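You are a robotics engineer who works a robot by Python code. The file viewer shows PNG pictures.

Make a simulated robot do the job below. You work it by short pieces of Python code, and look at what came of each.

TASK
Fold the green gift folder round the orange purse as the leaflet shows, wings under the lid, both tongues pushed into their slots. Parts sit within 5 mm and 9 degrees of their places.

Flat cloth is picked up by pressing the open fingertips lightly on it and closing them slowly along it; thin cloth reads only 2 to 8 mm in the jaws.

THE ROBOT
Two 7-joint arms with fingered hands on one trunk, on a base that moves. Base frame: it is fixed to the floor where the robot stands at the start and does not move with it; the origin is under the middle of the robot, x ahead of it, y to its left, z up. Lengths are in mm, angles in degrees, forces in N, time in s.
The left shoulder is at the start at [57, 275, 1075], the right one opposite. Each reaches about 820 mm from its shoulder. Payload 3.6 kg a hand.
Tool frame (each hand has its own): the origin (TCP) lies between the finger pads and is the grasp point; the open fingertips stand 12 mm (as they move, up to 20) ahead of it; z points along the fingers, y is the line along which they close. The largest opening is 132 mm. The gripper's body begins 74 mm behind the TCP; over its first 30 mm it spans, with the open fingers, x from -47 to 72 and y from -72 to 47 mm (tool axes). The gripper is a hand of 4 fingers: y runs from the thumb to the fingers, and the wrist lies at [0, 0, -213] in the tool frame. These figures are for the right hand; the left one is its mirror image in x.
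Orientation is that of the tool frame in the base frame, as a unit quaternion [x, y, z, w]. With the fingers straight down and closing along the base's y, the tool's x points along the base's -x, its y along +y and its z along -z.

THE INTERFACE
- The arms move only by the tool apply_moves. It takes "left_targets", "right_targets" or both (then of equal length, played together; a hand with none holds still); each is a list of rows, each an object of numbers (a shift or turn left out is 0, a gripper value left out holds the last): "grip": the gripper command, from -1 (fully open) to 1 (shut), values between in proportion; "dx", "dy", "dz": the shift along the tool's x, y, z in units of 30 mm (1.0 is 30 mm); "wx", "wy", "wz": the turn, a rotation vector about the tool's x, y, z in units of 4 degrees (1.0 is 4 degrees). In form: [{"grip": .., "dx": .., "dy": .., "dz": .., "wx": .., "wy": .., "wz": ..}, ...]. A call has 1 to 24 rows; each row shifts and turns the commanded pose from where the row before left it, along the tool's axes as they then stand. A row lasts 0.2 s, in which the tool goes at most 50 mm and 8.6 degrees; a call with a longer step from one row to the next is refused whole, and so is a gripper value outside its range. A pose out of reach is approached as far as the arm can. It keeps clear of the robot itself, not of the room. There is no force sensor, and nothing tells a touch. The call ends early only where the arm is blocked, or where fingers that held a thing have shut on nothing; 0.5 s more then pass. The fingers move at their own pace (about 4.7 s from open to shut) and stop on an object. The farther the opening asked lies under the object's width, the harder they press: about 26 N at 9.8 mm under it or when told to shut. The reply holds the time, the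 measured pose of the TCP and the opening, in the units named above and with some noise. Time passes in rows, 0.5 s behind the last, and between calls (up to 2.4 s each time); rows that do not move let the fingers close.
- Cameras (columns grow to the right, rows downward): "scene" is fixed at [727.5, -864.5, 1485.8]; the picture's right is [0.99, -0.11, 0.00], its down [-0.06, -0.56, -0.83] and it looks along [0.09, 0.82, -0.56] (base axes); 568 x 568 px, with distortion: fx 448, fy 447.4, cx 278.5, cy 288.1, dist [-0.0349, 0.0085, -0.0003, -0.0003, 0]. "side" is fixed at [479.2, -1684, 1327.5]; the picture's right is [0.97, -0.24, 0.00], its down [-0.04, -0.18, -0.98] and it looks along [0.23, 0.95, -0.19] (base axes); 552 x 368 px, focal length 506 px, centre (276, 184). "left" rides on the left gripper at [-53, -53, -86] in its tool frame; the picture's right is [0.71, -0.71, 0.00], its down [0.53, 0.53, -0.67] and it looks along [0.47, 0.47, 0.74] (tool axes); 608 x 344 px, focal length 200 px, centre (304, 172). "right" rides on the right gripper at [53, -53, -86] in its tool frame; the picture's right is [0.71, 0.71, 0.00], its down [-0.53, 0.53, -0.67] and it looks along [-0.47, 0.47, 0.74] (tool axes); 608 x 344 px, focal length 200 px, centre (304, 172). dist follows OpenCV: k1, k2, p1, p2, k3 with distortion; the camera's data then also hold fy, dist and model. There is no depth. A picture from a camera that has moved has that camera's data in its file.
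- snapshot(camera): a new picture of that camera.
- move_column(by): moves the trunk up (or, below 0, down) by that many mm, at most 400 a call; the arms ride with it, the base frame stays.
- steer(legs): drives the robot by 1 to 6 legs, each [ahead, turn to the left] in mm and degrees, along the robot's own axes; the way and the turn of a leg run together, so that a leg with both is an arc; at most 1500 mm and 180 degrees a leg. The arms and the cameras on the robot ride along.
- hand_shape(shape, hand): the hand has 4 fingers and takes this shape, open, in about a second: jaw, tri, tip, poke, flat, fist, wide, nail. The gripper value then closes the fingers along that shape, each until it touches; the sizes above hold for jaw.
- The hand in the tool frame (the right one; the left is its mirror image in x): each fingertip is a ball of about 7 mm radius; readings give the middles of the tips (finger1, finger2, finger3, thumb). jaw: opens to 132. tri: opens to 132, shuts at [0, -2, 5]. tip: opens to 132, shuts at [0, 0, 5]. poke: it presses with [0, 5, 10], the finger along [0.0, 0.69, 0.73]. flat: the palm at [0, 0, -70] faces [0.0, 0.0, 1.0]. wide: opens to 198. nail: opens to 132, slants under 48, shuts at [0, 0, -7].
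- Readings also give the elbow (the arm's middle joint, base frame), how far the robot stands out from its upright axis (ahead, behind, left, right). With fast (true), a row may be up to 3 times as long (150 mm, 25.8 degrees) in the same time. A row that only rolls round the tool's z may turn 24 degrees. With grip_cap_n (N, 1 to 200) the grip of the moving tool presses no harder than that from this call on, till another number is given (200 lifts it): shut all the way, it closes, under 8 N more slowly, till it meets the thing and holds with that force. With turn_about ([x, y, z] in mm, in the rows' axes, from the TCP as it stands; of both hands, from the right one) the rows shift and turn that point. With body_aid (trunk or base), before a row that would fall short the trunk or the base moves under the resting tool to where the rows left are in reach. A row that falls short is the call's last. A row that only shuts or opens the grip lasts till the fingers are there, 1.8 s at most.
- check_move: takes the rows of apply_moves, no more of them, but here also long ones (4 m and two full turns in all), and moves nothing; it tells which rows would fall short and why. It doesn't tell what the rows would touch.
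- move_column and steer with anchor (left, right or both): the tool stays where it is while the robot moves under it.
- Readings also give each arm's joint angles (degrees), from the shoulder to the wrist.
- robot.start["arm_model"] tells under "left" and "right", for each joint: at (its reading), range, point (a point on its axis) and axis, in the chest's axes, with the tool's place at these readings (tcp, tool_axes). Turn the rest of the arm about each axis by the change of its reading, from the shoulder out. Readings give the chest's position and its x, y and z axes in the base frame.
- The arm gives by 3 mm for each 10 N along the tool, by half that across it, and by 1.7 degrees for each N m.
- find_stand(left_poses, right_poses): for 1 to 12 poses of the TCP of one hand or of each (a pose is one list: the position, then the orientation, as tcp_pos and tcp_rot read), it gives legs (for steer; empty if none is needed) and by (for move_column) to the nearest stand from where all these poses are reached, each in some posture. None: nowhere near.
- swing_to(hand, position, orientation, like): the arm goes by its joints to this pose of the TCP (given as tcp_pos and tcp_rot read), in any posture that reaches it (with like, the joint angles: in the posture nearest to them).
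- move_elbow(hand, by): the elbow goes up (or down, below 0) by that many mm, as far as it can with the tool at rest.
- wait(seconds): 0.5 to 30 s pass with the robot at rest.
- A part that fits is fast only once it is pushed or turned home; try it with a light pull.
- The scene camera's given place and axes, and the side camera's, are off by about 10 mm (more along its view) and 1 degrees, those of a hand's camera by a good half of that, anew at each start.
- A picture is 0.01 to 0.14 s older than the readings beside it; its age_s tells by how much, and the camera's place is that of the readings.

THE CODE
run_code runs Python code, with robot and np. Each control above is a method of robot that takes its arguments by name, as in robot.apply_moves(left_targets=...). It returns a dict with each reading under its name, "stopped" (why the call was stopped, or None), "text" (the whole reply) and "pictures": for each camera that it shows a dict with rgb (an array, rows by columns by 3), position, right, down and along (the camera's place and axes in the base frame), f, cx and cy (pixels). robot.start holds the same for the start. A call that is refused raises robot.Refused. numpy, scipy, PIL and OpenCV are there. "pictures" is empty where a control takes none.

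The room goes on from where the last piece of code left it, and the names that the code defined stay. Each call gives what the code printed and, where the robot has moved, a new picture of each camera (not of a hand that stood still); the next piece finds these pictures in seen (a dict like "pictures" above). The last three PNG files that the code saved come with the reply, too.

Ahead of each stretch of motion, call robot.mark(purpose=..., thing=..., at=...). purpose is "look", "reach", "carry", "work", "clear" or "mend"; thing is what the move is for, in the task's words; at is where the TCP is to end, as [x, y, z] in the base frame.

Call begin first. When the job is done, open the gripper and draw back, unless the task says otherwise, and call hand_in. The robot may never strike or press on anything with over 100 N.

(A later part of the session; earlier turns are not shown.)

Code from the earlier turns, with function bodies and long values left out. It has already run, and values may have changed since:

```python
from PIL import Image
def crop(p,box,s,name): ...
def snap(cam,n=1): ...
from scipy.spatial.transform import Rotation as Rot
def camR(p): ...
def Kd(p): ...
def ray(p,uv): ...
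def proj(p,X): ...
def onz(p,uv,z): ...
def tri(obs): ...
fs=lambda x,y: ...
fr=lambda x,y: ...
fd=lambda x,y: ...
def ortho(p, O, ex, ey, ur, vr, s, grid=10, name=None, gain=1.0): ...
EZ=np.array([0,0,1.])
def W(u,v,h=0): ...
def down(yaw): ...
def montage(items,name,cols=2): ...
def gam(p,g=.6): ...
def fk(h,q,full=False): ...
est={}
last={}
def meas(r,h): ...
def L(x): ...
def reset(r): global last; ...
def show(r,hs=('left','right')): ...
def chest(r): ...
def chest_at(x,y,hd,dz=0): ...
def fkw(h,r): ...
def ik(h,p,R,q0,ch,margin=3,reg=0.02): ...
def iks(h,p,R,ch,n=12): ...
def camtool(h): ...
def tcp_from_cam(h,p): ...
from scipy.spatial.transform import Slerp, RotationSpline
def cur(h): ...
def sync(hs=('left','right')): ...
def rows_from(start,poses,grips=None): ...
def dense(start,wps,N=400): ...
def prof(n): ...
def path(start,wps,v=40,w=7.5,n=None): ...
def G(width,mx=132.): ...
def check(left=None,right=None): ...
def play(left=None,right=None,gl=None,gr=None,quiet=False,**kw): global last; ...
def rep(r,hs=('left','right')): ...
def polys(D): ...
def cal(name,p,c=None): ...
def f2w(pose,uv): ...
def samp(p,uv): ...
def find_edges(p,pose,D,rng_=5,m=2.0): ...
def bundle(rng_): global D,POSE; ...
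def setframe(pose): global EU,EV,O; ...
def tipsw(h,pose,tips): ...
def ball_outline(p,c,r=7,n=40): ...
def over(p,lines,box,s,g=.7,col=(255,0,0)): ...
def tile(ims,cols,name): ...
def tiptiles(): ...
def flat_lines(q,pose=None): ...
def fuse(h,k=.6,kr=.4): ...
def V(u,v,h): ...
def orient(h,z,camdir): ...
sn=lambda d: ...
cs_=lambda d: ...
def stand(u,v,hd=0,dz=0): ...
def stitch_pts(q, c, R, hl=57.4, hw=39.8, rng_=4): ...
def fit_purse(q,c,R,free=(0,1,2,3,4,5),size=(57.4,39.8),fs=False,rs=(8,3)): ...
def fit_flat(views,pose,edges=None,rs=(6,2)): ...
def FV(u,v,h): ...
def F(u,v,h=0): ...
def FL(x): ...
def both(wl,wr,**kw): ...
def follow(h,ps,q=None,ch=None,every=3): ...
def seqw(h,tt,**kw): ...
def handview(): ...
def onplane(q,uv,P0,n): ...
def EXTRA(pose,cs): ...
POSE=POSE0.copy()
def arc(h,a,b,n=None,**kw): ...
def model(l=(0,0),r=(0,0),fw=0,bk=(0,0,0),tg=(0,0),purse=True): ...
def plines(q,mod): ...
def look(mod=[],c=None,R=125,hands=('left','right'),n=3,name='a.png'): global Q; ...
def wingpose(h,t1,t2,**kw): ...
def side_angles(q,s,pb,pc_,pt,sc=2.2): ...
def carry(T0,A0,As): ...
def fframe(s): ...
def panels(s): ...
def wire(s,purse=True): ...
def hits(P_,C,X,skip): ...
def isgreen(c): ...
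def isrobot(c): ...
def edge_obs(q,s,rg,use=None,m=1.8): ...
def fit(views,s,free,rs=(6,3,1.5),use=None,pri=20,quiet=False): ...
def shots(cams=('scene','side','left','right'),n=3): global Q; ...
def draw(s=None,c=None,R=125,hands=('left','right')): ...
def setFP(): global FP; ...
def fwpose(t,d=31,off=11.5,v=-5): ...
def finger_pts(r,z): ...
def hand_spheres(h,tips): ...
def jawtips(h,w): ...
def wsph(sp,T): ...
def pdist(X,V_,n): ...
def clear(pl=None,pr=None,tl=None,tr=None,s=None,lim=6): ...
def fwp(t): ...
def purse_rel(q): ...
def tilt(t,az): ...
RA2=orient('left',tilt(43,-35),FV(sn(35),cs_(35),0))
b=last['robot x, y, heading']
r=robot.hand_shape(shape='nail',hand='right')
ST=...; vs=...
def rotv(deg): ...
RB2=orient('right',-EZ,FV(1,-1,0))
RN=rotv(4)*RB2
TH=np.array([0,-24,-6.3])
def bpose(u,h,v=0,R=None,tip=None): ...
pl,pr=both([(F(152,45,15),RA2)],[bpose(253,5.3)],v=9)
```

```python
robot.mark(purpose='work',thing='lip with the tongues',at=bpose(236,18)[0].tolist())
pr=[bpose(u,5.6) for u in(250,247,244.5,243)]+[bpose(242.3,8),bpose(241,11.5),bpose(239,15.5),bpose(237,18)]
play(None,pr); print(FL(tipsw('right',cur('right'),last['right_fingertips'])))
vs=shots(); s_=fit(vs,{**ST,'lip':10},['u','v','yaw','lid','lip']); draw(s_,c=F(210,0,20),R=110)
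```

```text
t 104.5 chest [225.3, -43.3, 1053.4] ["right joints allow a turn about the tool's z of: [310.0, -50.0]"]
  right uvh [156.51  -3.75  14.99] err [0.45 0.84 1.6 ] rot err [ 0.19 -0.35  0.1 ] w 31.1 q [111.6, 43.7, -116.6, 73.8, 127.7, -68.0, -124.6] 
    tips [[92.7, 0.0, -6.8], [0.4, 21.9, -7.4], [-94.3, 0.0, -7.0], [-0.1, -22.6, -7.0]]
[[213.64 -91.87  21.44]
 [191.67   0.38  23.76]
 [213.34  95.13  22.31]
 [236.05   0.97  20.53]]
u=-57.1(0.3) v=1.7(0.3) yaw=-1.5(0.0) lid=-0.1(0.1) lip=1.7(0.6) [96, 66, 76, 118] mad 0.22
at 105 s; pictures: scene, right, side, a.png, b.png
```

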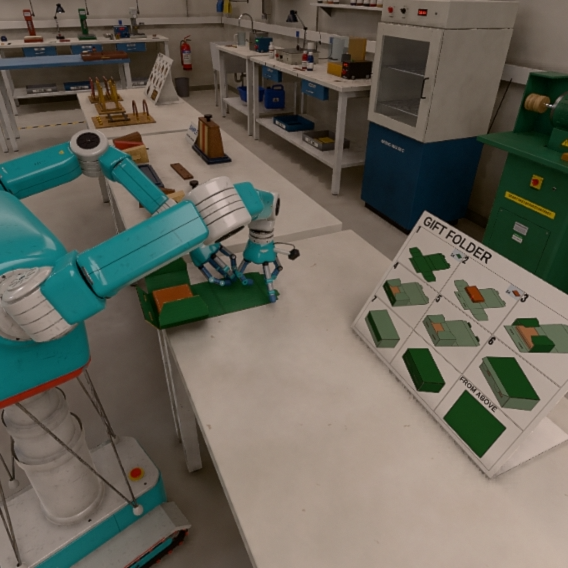

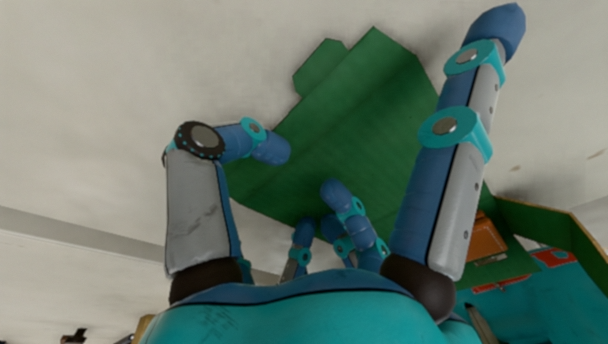

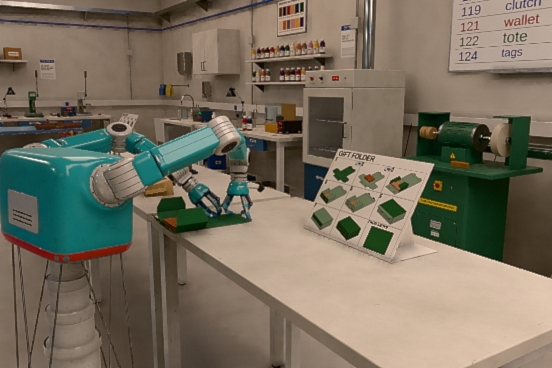

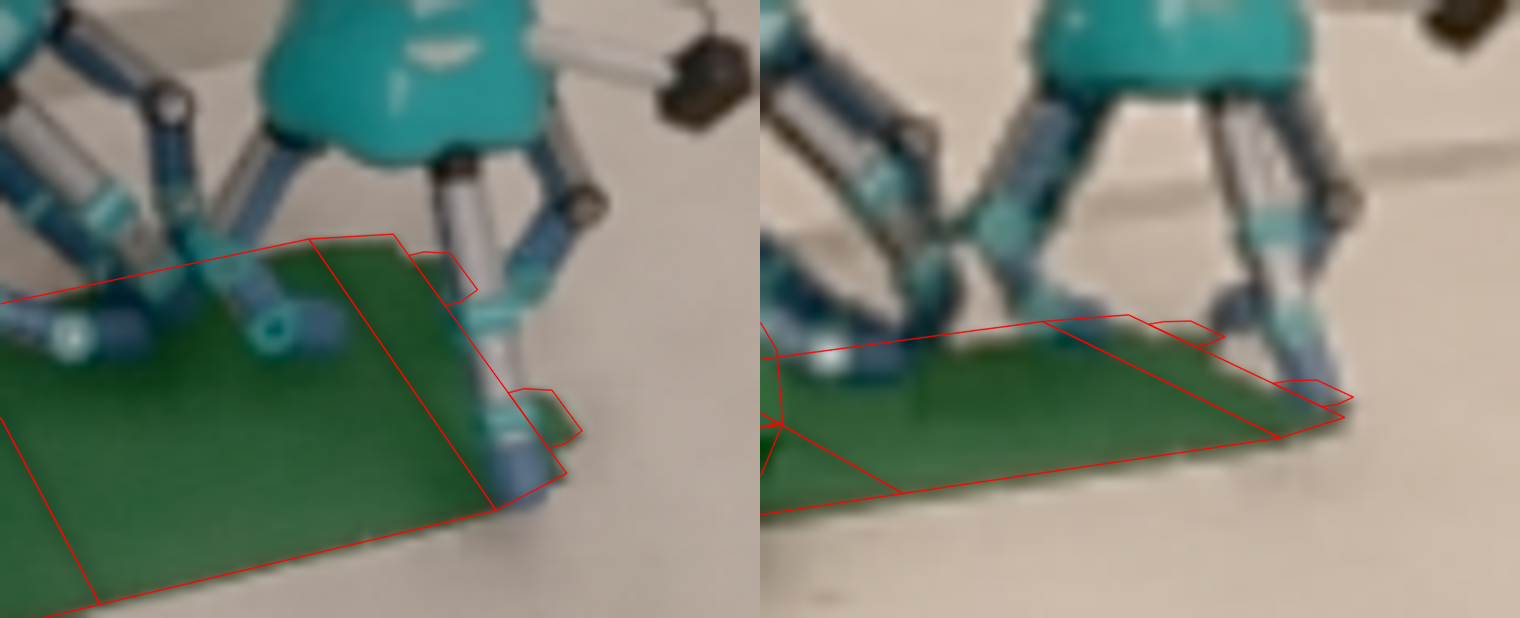

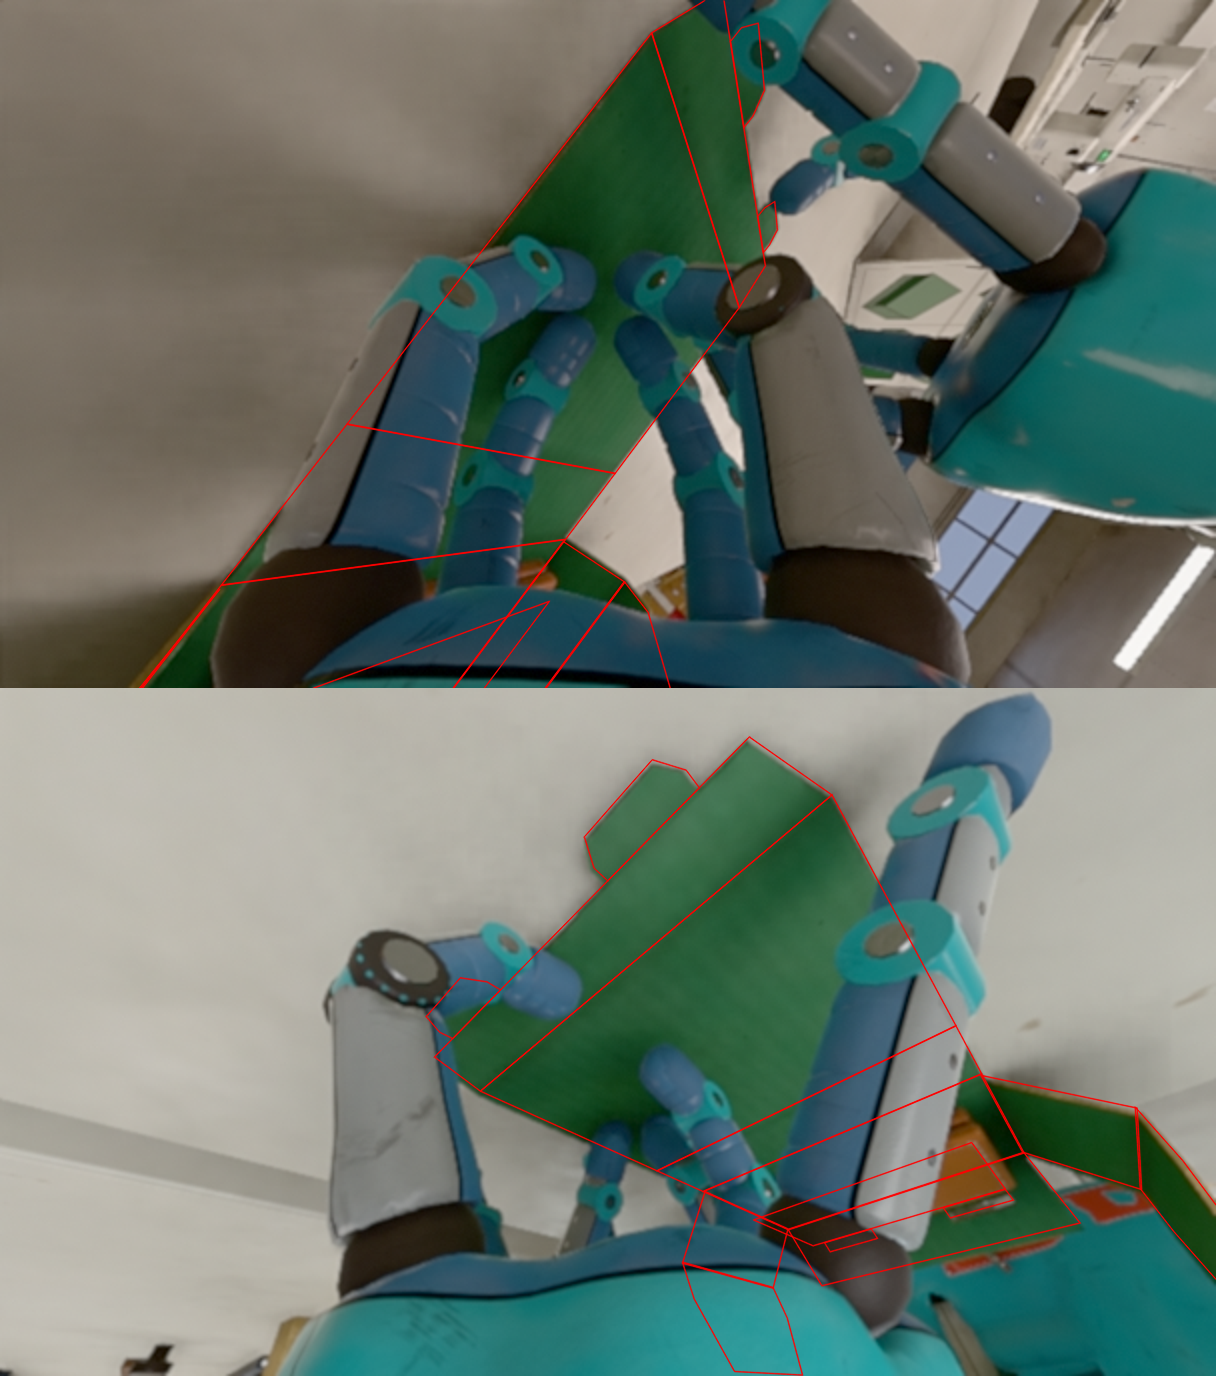

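```python
X=tipsw('right',cur('right'),last['right_fingertips'])
ims=[]
for cam in('left','right','side'):
    q=dict(Q[cam]); q['rgbf']=gam(q,.55).astype(float)
    ortho(q,X[3],FV(1,0,0),EZ,(-25,25),(-25,25),10,grid=5,name='t.png'); ims.append(np.array(Image.open('t.png')))
for cam in('scene','right','side'):
    q=dict(Q[cam]); q['rgbf']=gam(q,.55).astype(float)
    ortho(q,X[1],FV(1,0,0),EZ,(-25,25),(-25,25),10,grid=5,name='t.png'); ims.append(np.array(Image.open('t.png')))
import os; os.remove('t.png'); tile(ims,3,'a.png')
```

```text
at 105 s; pictures: a.png
```

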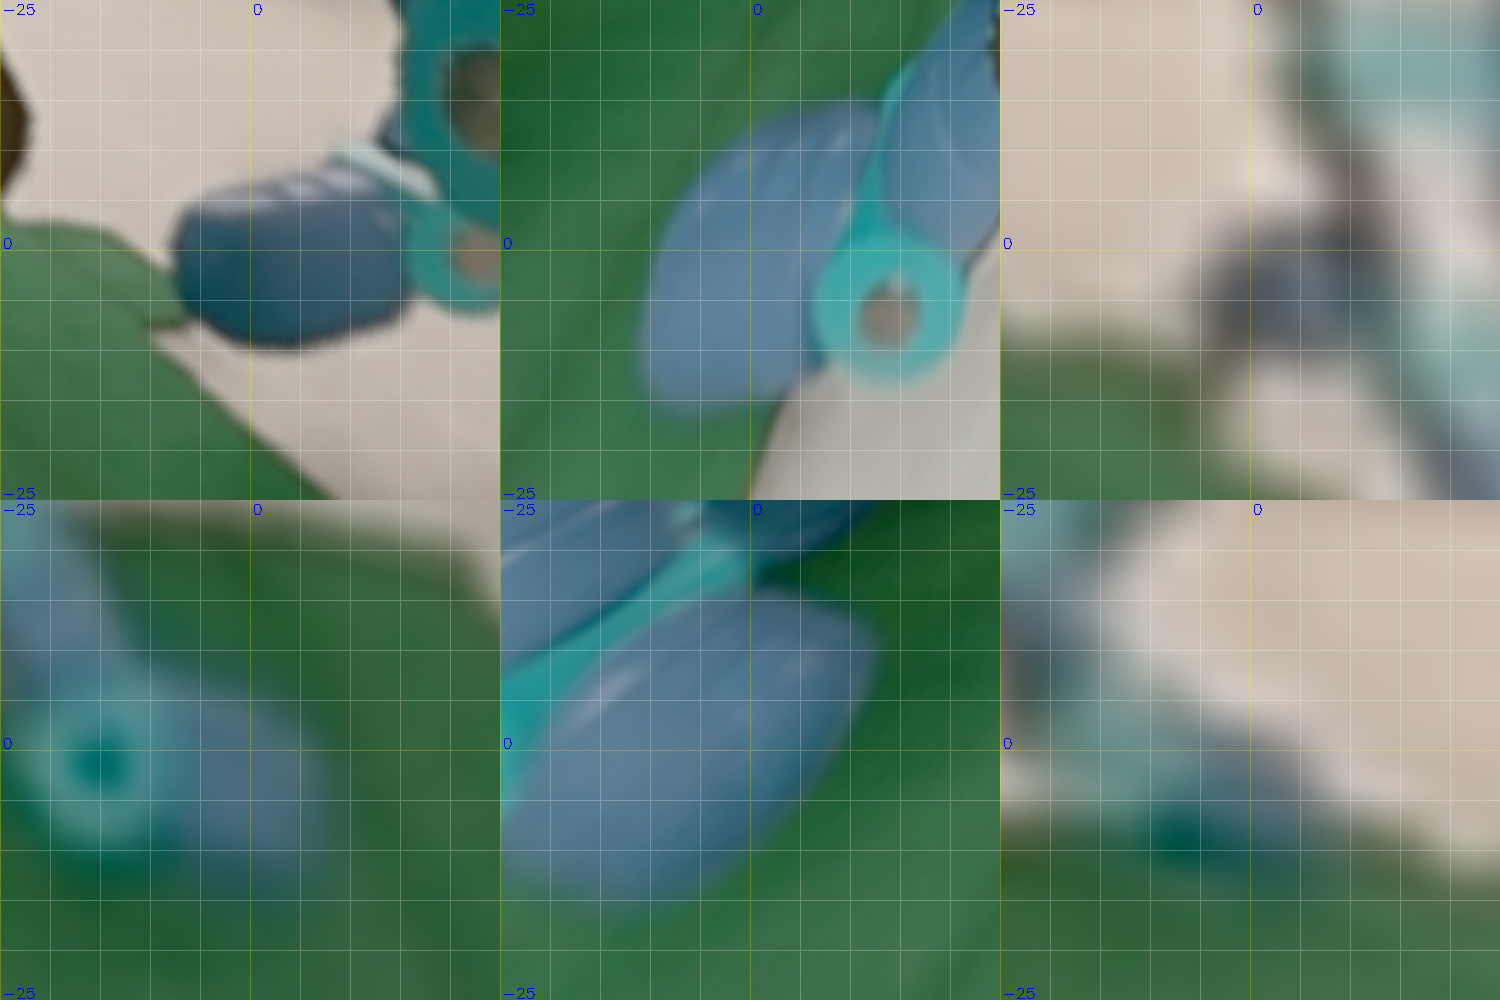

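```python
ST.update({k:s_[k] for k in('u','v','yaw')}); setFP(); TH=np.array([0,-22.8,-6.8]); RN=rotv(3.5)*orient('right',-EZ,FV(1,-1,0))
robot.mark(purpose='mend',thing='lip with the tongues',at=bpose(241,4)[0].tolist())
pr=[bpose(242,15),bpose(248,9),bpose(249,5),bpose(249,3.2),bpose(246,3.2),bpose(243,3.2),bpose(240.5,3.2)]
play(None,pr); print(FL(tipsw('right',cur('right'),last['right_fingertips']))); rep(last,['left'])
vs=shots(); s_=fit(vs,{**ST,'lip':2},['u','v','yaw','lid','lip'])
def zoomtips(c,r_=(50,50),mod=None,name='a.png'):
    ims=[]
    for cam,rr in zip(('left','right'),r_):
        q=Q[cam]; x,y=proj(q,c)[0].astype(int); ims.append(over(q,plines(q,mod) if mod else [],(x-rr,y-rr,x+rr,y+rr),370/rr,.55))
    tile(ims,2,name)
zoomtips(F(239,0,3))
```

```text
t 106.4 chest [225.2, -43.2, 1053.4] ["right joints allow a turn about the tool's z of: [310.0, -50.0]"]
  right uvh [162.65  -4.11  -1.15] err [2.46 0.01 1.05] rot err [-0.01 -0.69 -0.2 ] w 30.6 q [109.8, 42.8, -116.3, 72.7, 126.1, -66.8, -123.9] 
    tips [[92.7, 0.0, -6.8], [0.4, 21.9, -7.4], [-94.3, 0.0, -7.0], [-0.6, -22.4, -6.1]]
[[219.78 -92.62   5.63]
 [198.27  -0.24   7.32]
 [220.46  94.38   5.85]
 [242.46   0.6    3.85]]
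t 106.4 chest [225.2, -43.2, 1053.4] ["right joints allow a turn about the tool's z of: [310.0, -50.0]"]
  left uvh [98.58 42.61 18.46] err [2.08 0.79 3.46] rot err [-0.18 -0.11  0.1 ] w 13.4 q [107.5, 20.1, -98.6, 86.2, 69.1, -32.3, -80.8] 
    tips [[-14.4, 0.3, 4.7], [0.0, 13.2, 6.1], [14.3, -0.1, 4.7], [0.0, -13.9, 4.6]]
u=-56.8(0.2) v=1.3(0.2) yaw=-1.5(0.0) lid=-0.2(0.1) lip=0.1(0.7) [95, 61, 76, 116] mad 0.25
at 106 s; pictures: scene, right, side, a.png
```

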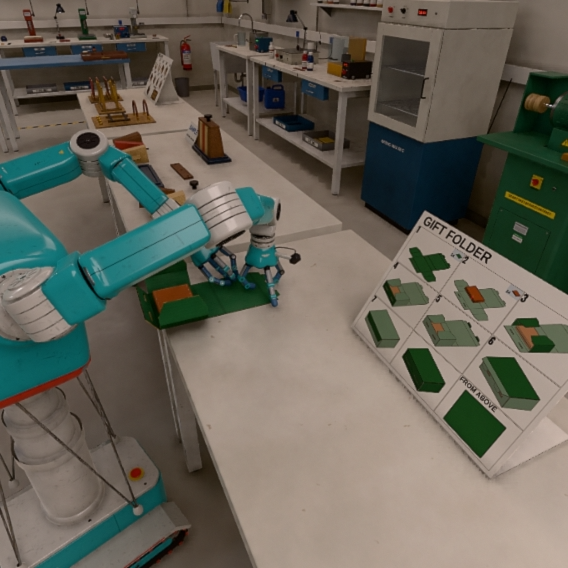

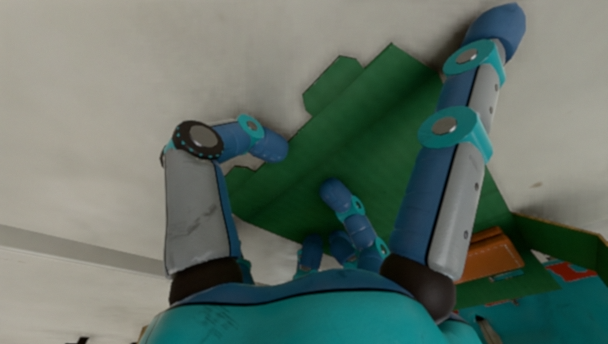

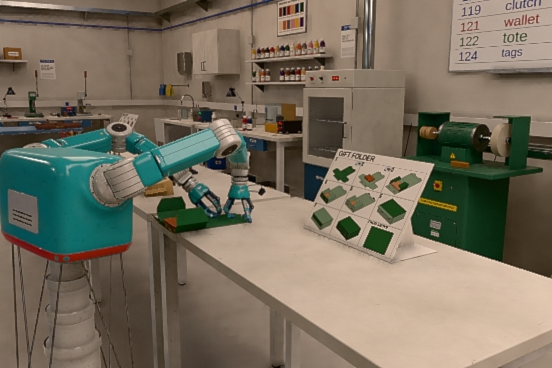

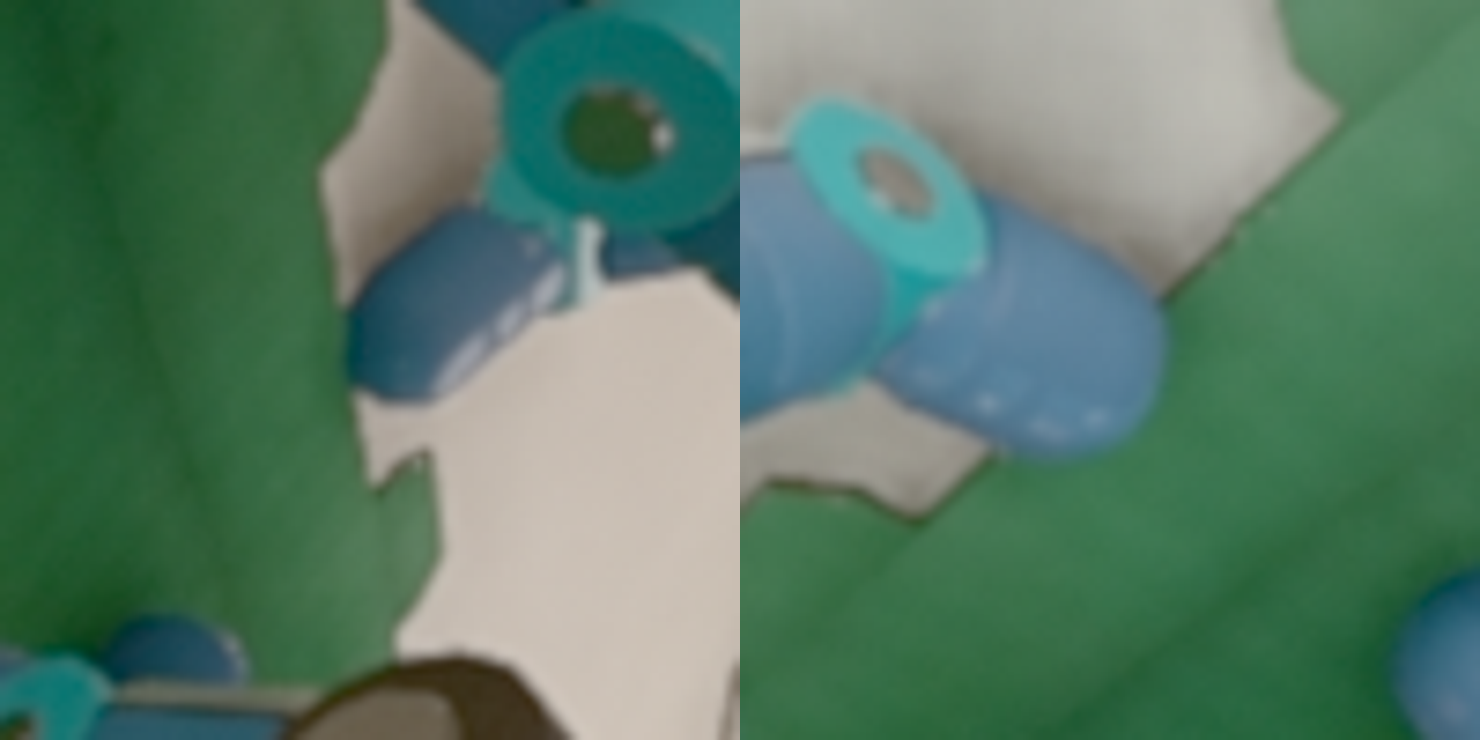

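```python
pr=[bpose(240.5,5),bpose(240.3,7.5),bpose(239.6,10.5),bpose(238.5,13.5),bpose(237.3,16)]
play(None,pr); print(FL(tipsw('right',cur('right'),last['right_fingertips'])))
vs=shots(); s_=fit(vs,{**ST,'lip':12},['u','v','yaw','lid','lip']); zoomtips(F(235,0,8),(70,70))
```

```text
t 107.8 chest [225.1, -43.3, 1053.4] ["right joints allow a turn about the tool's z of: [310.0, -50.0]"]
  right uvh [156.68  -4.5   11.22] err [-0.32 -0.46  0.61] rot err [-0.09 -0.25 -0.09] w 29.3 q [111.8, 43.1, -117.7, 73.7, 128.0, -67.1, -124.1] 
    tips [[92.7, 0.0, -6.8], [0.4, 21.9, -7.4], [-94.3, 0.0, -7.0], [0.0, -21.4, -7.1]]
[[214.06 -93.16  18.14]
 [192.38  -0.82  19.85]
 [214.37  93.84  18.07]
 [235.59  -0.49  17.09]]
u=-59.5(0.3) v=2.6(0.3) yaw=-2.4(0.0) lid=-0.3(0.1) lip=2.0(0.6) [97, 64, 81, 114] mad 0.22
at 108 s; pictures: scene, right, side, a.png
```

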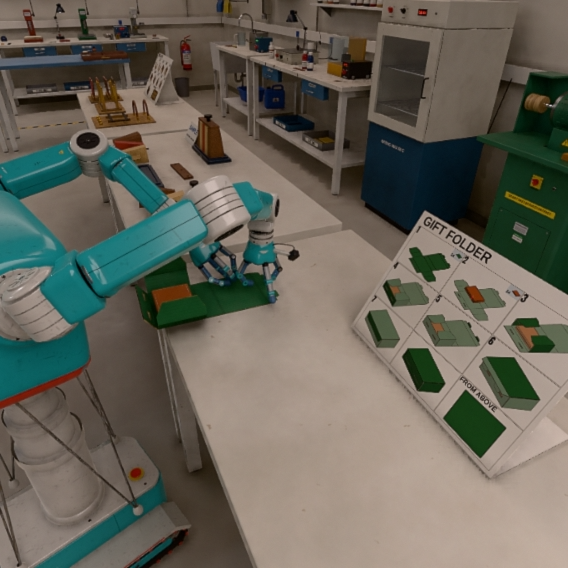

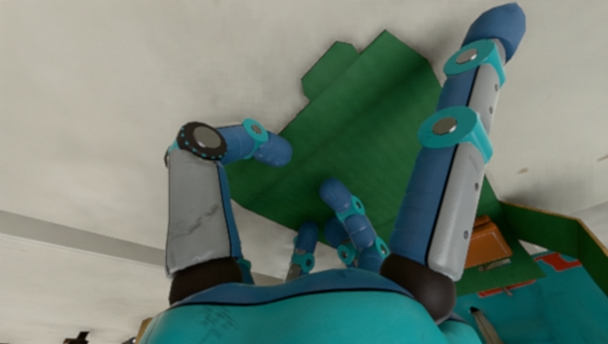

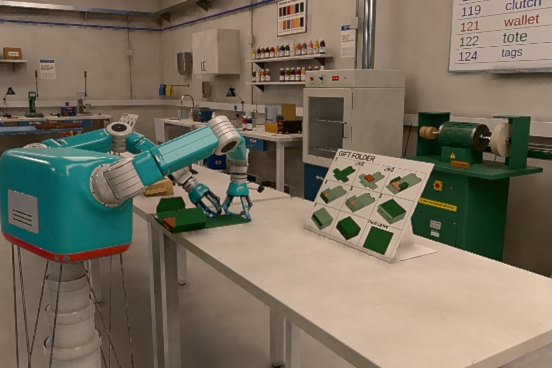

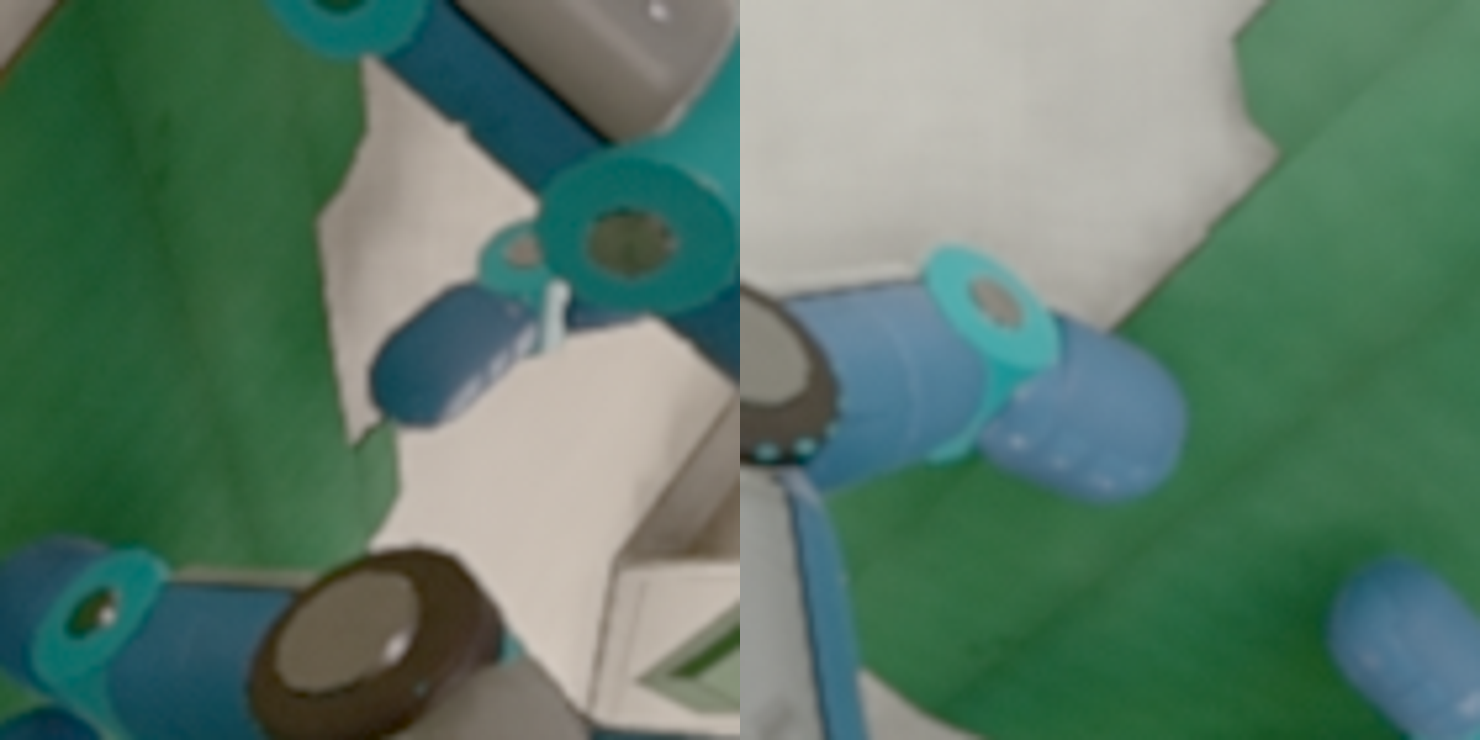

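```python
ST.update({k:s_[k] for k in('u','v','yaw')}); setFP(); fuse('right',.3)
TH=np.array([0,-27,-6.8]); RN=rotv(16)*orient('right',-EZ,FV(1,-1,0))
RA3=orient('left',tilt(25,-75),FV(0.2,1,0))
tl=np.array(last['left_fingertips']); lo=RA3.apply(tl); k=np.argsort(lo[:,2]); print(FL(lo+F(0,0,0)))
def apose(u,v,h): return (F(u,v,h)-lo[k[0]],RA3)
p,R=est['left']; sl=Slerp([0,1],Rot.concatenate([R,RA3]))
eu,eh=-56-43*cs_(53.5),43*sn(53.5)
wl=[(p+[0,0,30],R),(F(110,25,95),sl(.25)),(F(0,0,105),sl(.7)),apose(eu+8,2,eh+40),apose(eu,2,eh+14)]
wr=[bpose(251,18),bpose(252,9)]
pl,pr=both(wl,wr); print(len(pl)); clear(pl,pr); check(pl,pr)
```

```text
[[ -6.34   8.79 -10.13]
 [-11.4   -8.72  -2.75]
 [  7.71 -12.84   1.53]
 [ 12.46   5.01  -5.83]]
11
0 hands((54), (27)):12
10 l[20]-fw:6 r[83]-lip:5 r[76]-table:4
every row is in reach
left fingertips at the last pose, as now bent (base frame): [[495.0, 22.0, 899.0], [496.0, 3.0, 907.0], [515.0, 5.0, 911.0], [515.0, 23.0, 904.0]]
right fingertips at the last pose, as now bent (base frame): [[817.0, 15.0, 868.0], [772.0, 99.0, 874.0], [766.0, 195.0, 868.0], [811.0, 110.0, 862.0]]
at 108 s; pictures: scene, side
```

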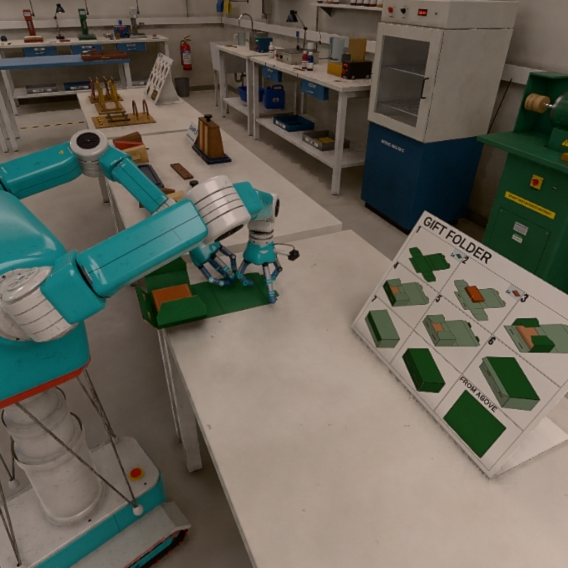

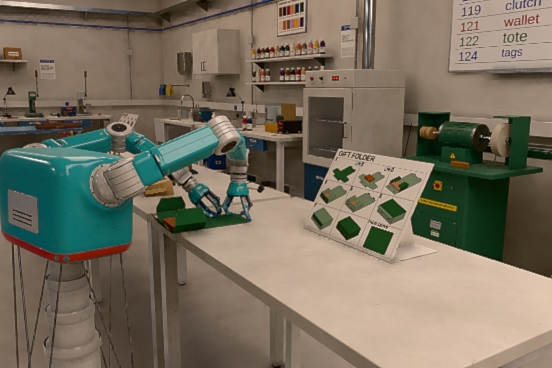

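```python
def atip(t): return apose(-56-43*cs_(t)+4,2,43*sn(t)+6)
wl[-2:]=[apose(eu+12,2,eh+40),apose(eu+5,2,eh+12)]
pl,pr=both(wl,wr); pl+=[atip(t) for t in(53.5,49.5,45.5,42)]; pr+=[pr[-1]]*4
robot.mark(purpose='reach',thing='lip with the tongues',at=bpose(236,9)[0].tolist())
play(pl,pr,gr=G(40)); print(FL(tipsw('right',cur('right'),last['right_fingertips'])))
vs=shots(); s_=fit(vs,{**ST,'fw':45,'pitch':1},['u','v','yaw','pitch','z','bk','fw']); draw(s_,c=F(90,0,20),R=210)
```

```text
t 111.2 chest [225.6, -43.2, 1053.7] ["left joints allow a turn about the tool's z of: [120.0, -270.0]", "right joints allow a turn about the tool's z of: [320.0, -40.0]"]
  left uvh [-136.67   -1.95   45.59] err [ 0.64 -1.03  0.68] rot err [ 0.13 -0.01  0.2 ] w 13.8 q [118.4, 23.6, -91.0, 114.4, 98.2, -41.9, -53.7] 
    tips [[-14.4, 0.3, 4.5], [-0.1, 13.8, 4.8], [14.3, -0.1, 4.7], [0.0, -13.9, 4.6]]
  right uvh [166.26  -6.91   9.38] err [ 1.77 -0.2  -0.53] rot err [ 0.07 -0.07  0.19] w 39.4 q [104.5, 37.7, -112.9, 53.9, 136.4, -83.3, -135.6] 
    tips [[92.7, 0.0, -6.8], [-0.1, 26.2, -6.9], [-94.3, 0.0, -7.0], [-0.2, -27.0, -6.3]]
[[228.13 -92.83  15.79]
 [202.65  -0.13  23.2 ]
 [227.55  94.17  16.23]
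 [253.64   0.16   8.02]]
u=-60.2(0.4) v=3.5(0.4) yaw=-2.5(0.0) pitch=-0.4(0.1) z=0.4(0.2) bk=0.4(0.2) fw=41.2(0.6) [93, 69, 60, 124] mad 0.17
at 111 s; pictures: scene, right, left, side, a.png, b.png
```

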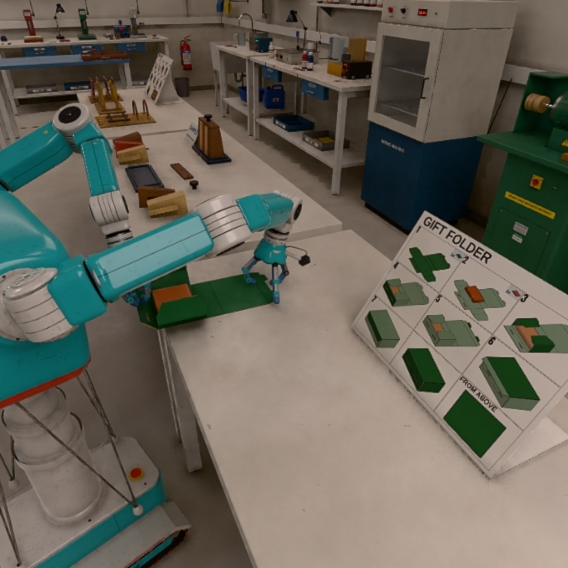

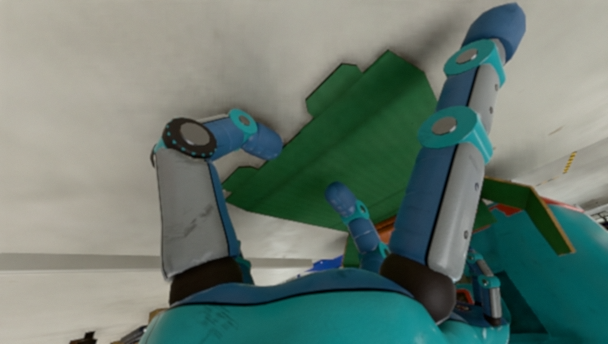

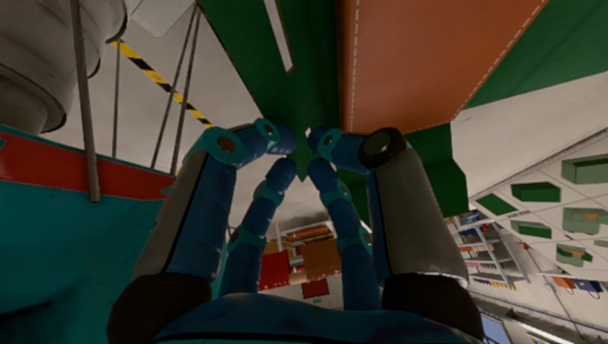

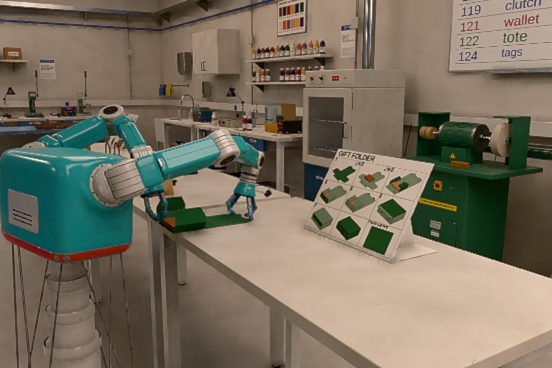

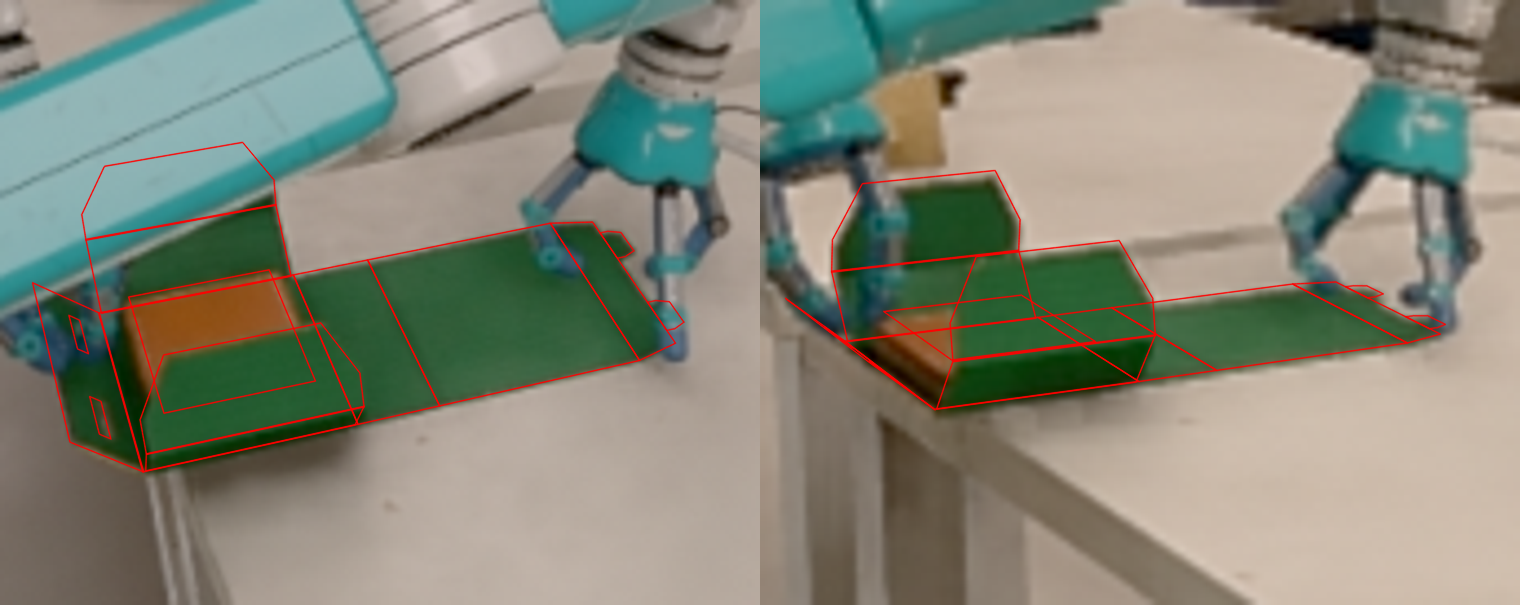

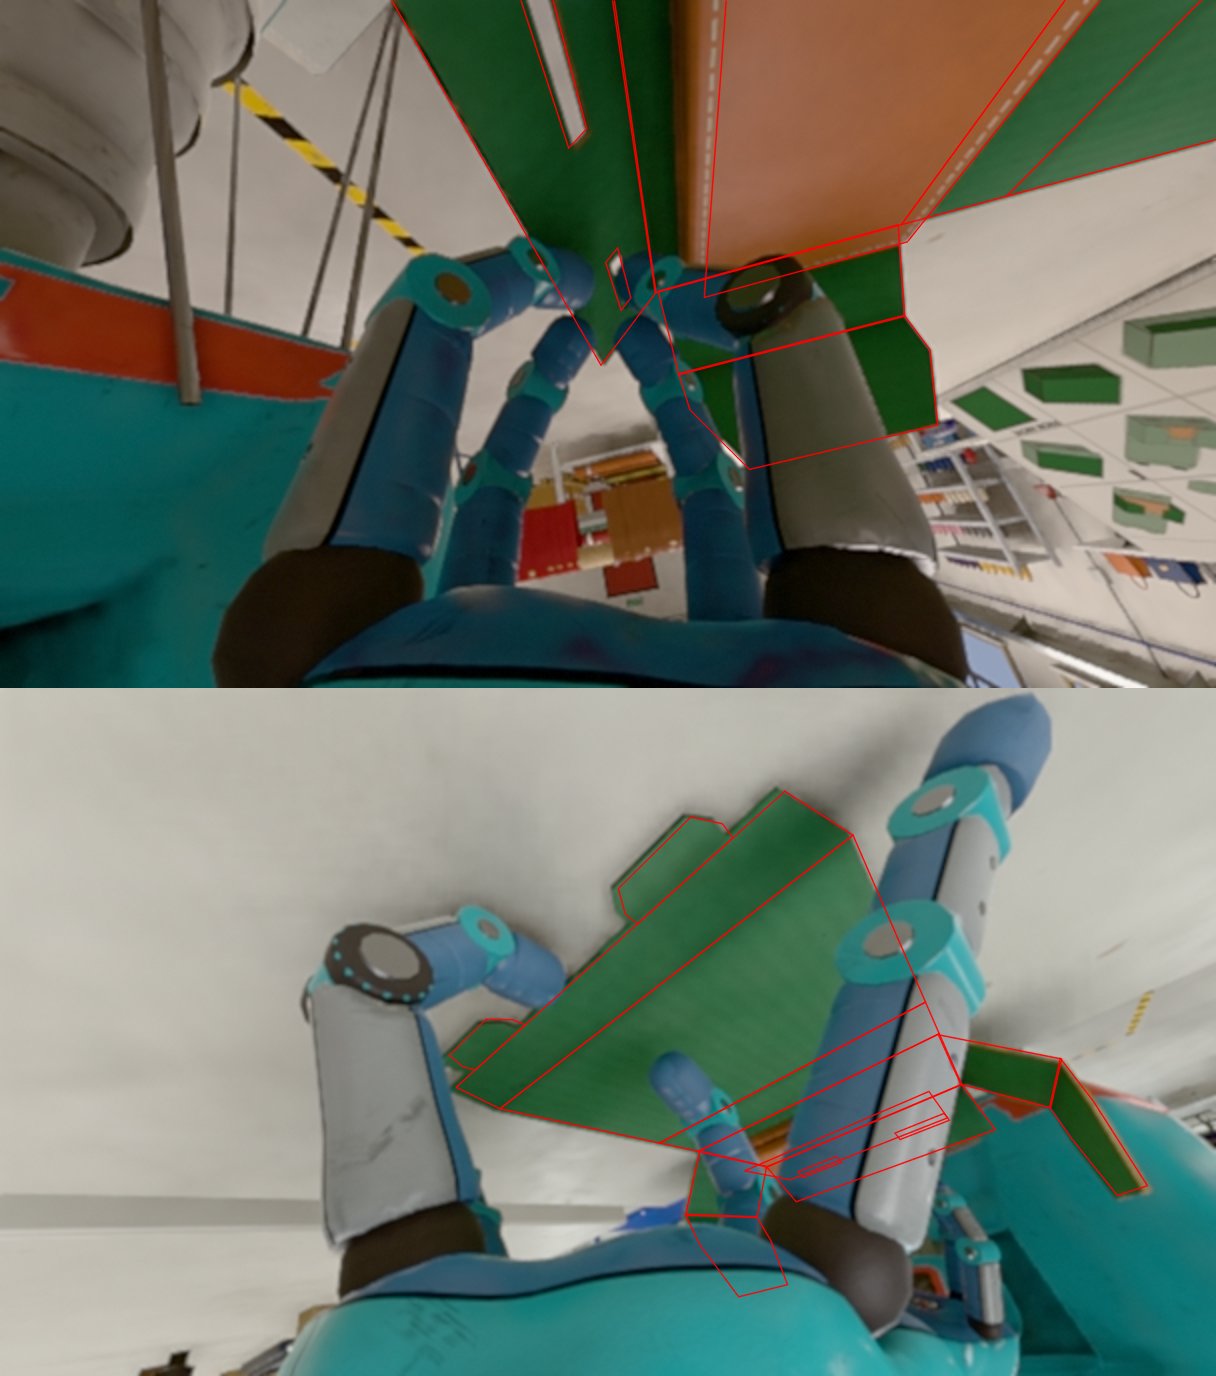

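```python
play([atip(t) for t in(37,31,25,21)])
vs=shots(); s_=fit(vs,{**s_,'fw':24,'pitch':1.5,'z':1,'bk':0},['u','v','yaw','pitch','z','bk','fw']); draw(s_,c=F(90,0,20),R=210,hands=('right',))
```

```text
t 112.4 chest [225.6, -43.2, 1053.7] ["left joints allow a turn about the tool's z of: [120.0, -270.0]"]
  left uvh [-145.95   -2.34   30.93] err [-0.46 -1.76 -0.61] rot err [ 0.27 -0.03  0.16] w 13.6 q [118.2, 22.6, -92.5, 116.0, 94.5, -40.3, -49.9] 
    tips [[-12.8, 0.5, 4.8], [-0.1, 13.8, 4.8], [14.3, -0.1, 4.7], [0.0, -12.0, 6.0]]
u=-60.1(0.3) v=1.6(0.4) yaw=-2.3(0.1) pitch=-0.6(0.1) z=-1.3(0.3) bk=0.5(0.2) fw=18.5(0.8) [94, 77, 68, 83] mad 0.17
at 112 s; pictures: scene, left, side, a.png, b.png
```

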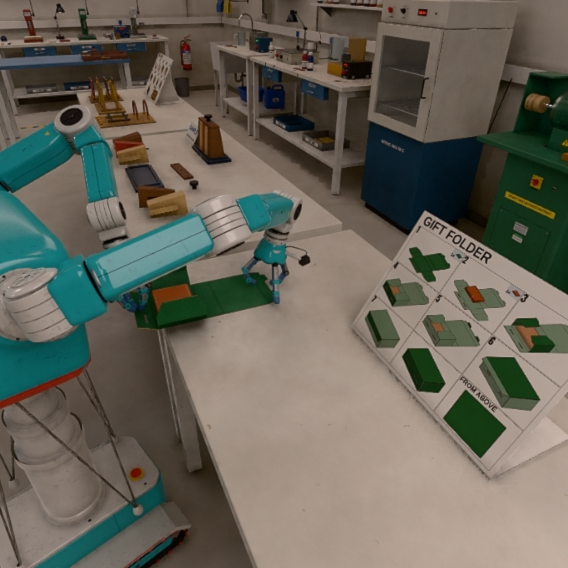

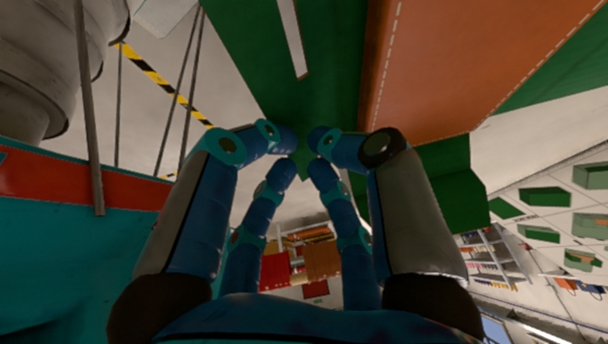

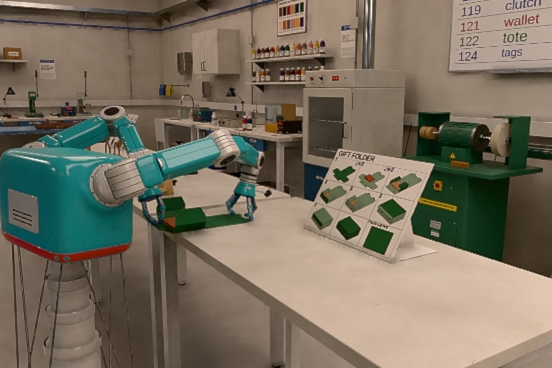

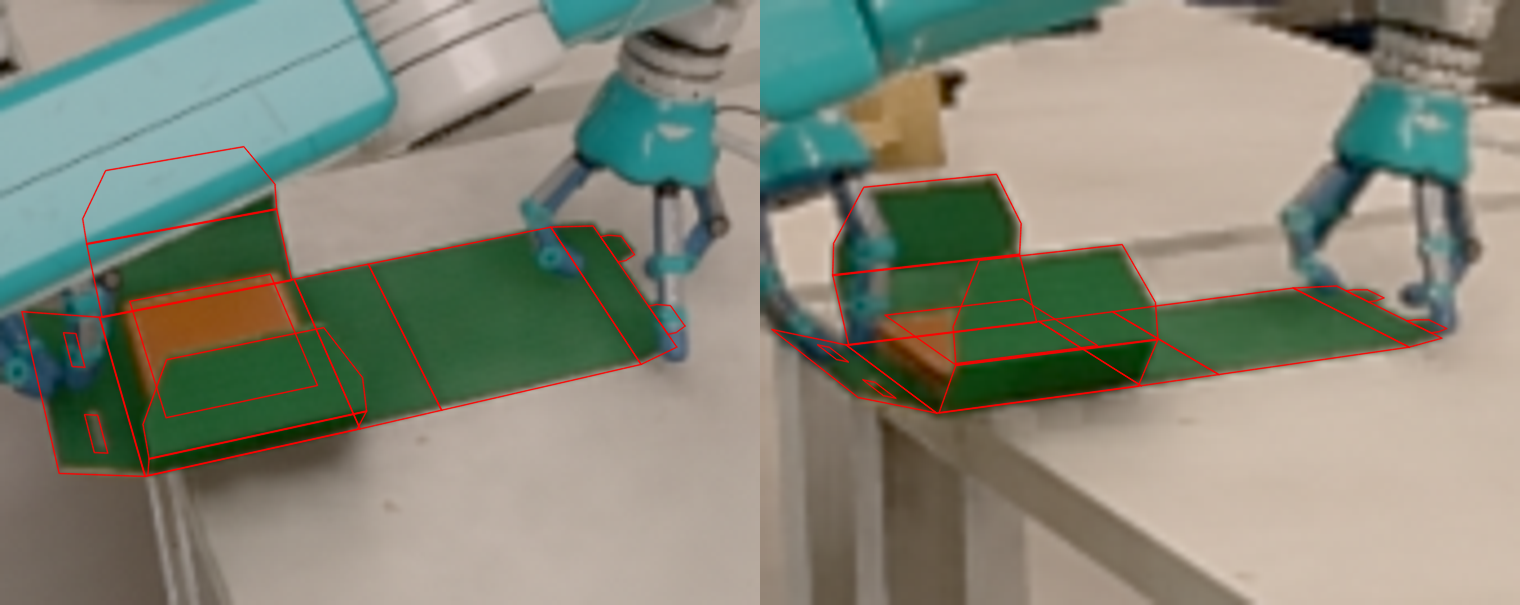

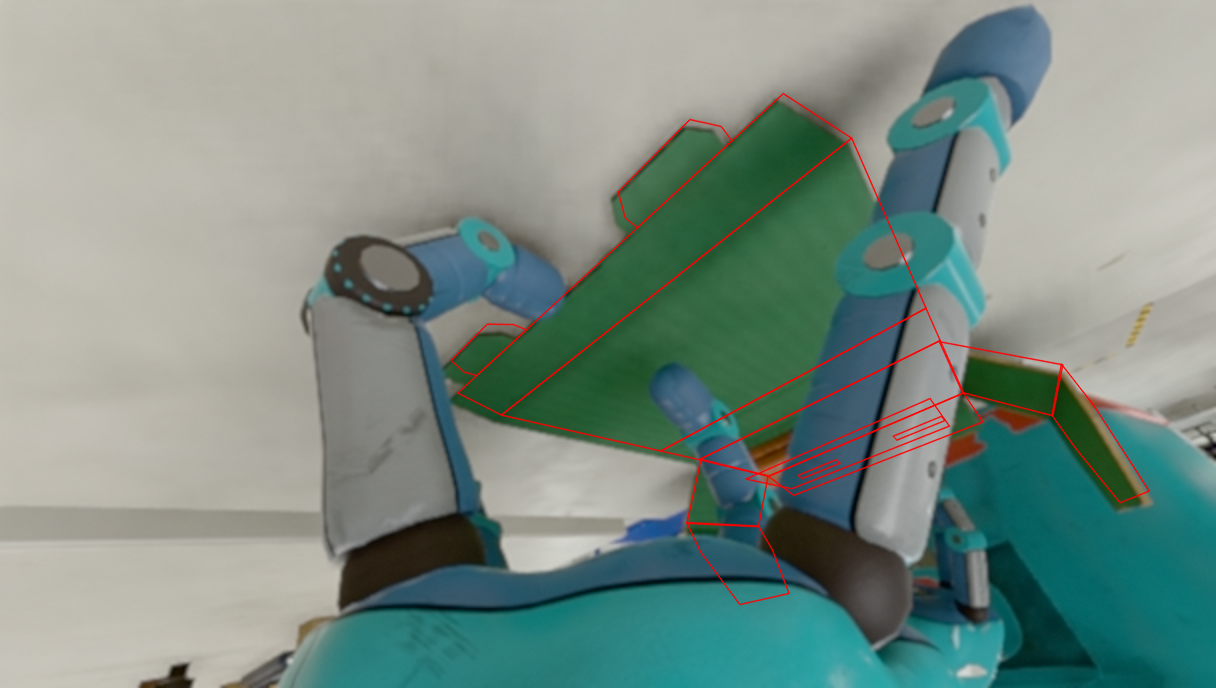

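```python
play([atip(t) for t in(15,7,0,-4)])
def fit2(s,free,cams=('scene','side','left','right'),**kw): return fit([Q[c] for c in cams],s,free,**kw)
vs=shots(); s_=fit(vs,{**s_,'fw':-2,'pitch':1.5,'z':1,'bk':0},['u','v','yaw','pitch','z','bk','fw']); draw(s_,c=F(90,0,20),R=210,hands=('right',))
```

```text
t 113.5 chest [225.0, -44.4, 1052.2] ["left joints allow a turn about the tool's z of: [120.0, -270.0]"]
  left uvh [-148.21   -0.49   12.67] err [ 0.03 -0.02 -0.46] rot err [ 0.18 -0.09  0.16] w 13.5 q [117.9, 21.3, -95.1, 116.6, 90.8, -38.0, -46.9] 
    tips [[-12.8, 0.5, 4.8], [-0.1, 13.8, 4.8], [14.3, -0.1, 4.7], [0.0, -12.0, 6.0]]
u=-59.2(0.2) v=3.2(0.2) yaw=-2.5(0.0) pitch=-0.1(0.2) z=-1.3(0.3) bk=0.2(0.2) fw=-6.8(1.0) [94, 77, 61, 148] mad 0.19
at 114 s; pictures: scene, left, side, a.png, b.png
```

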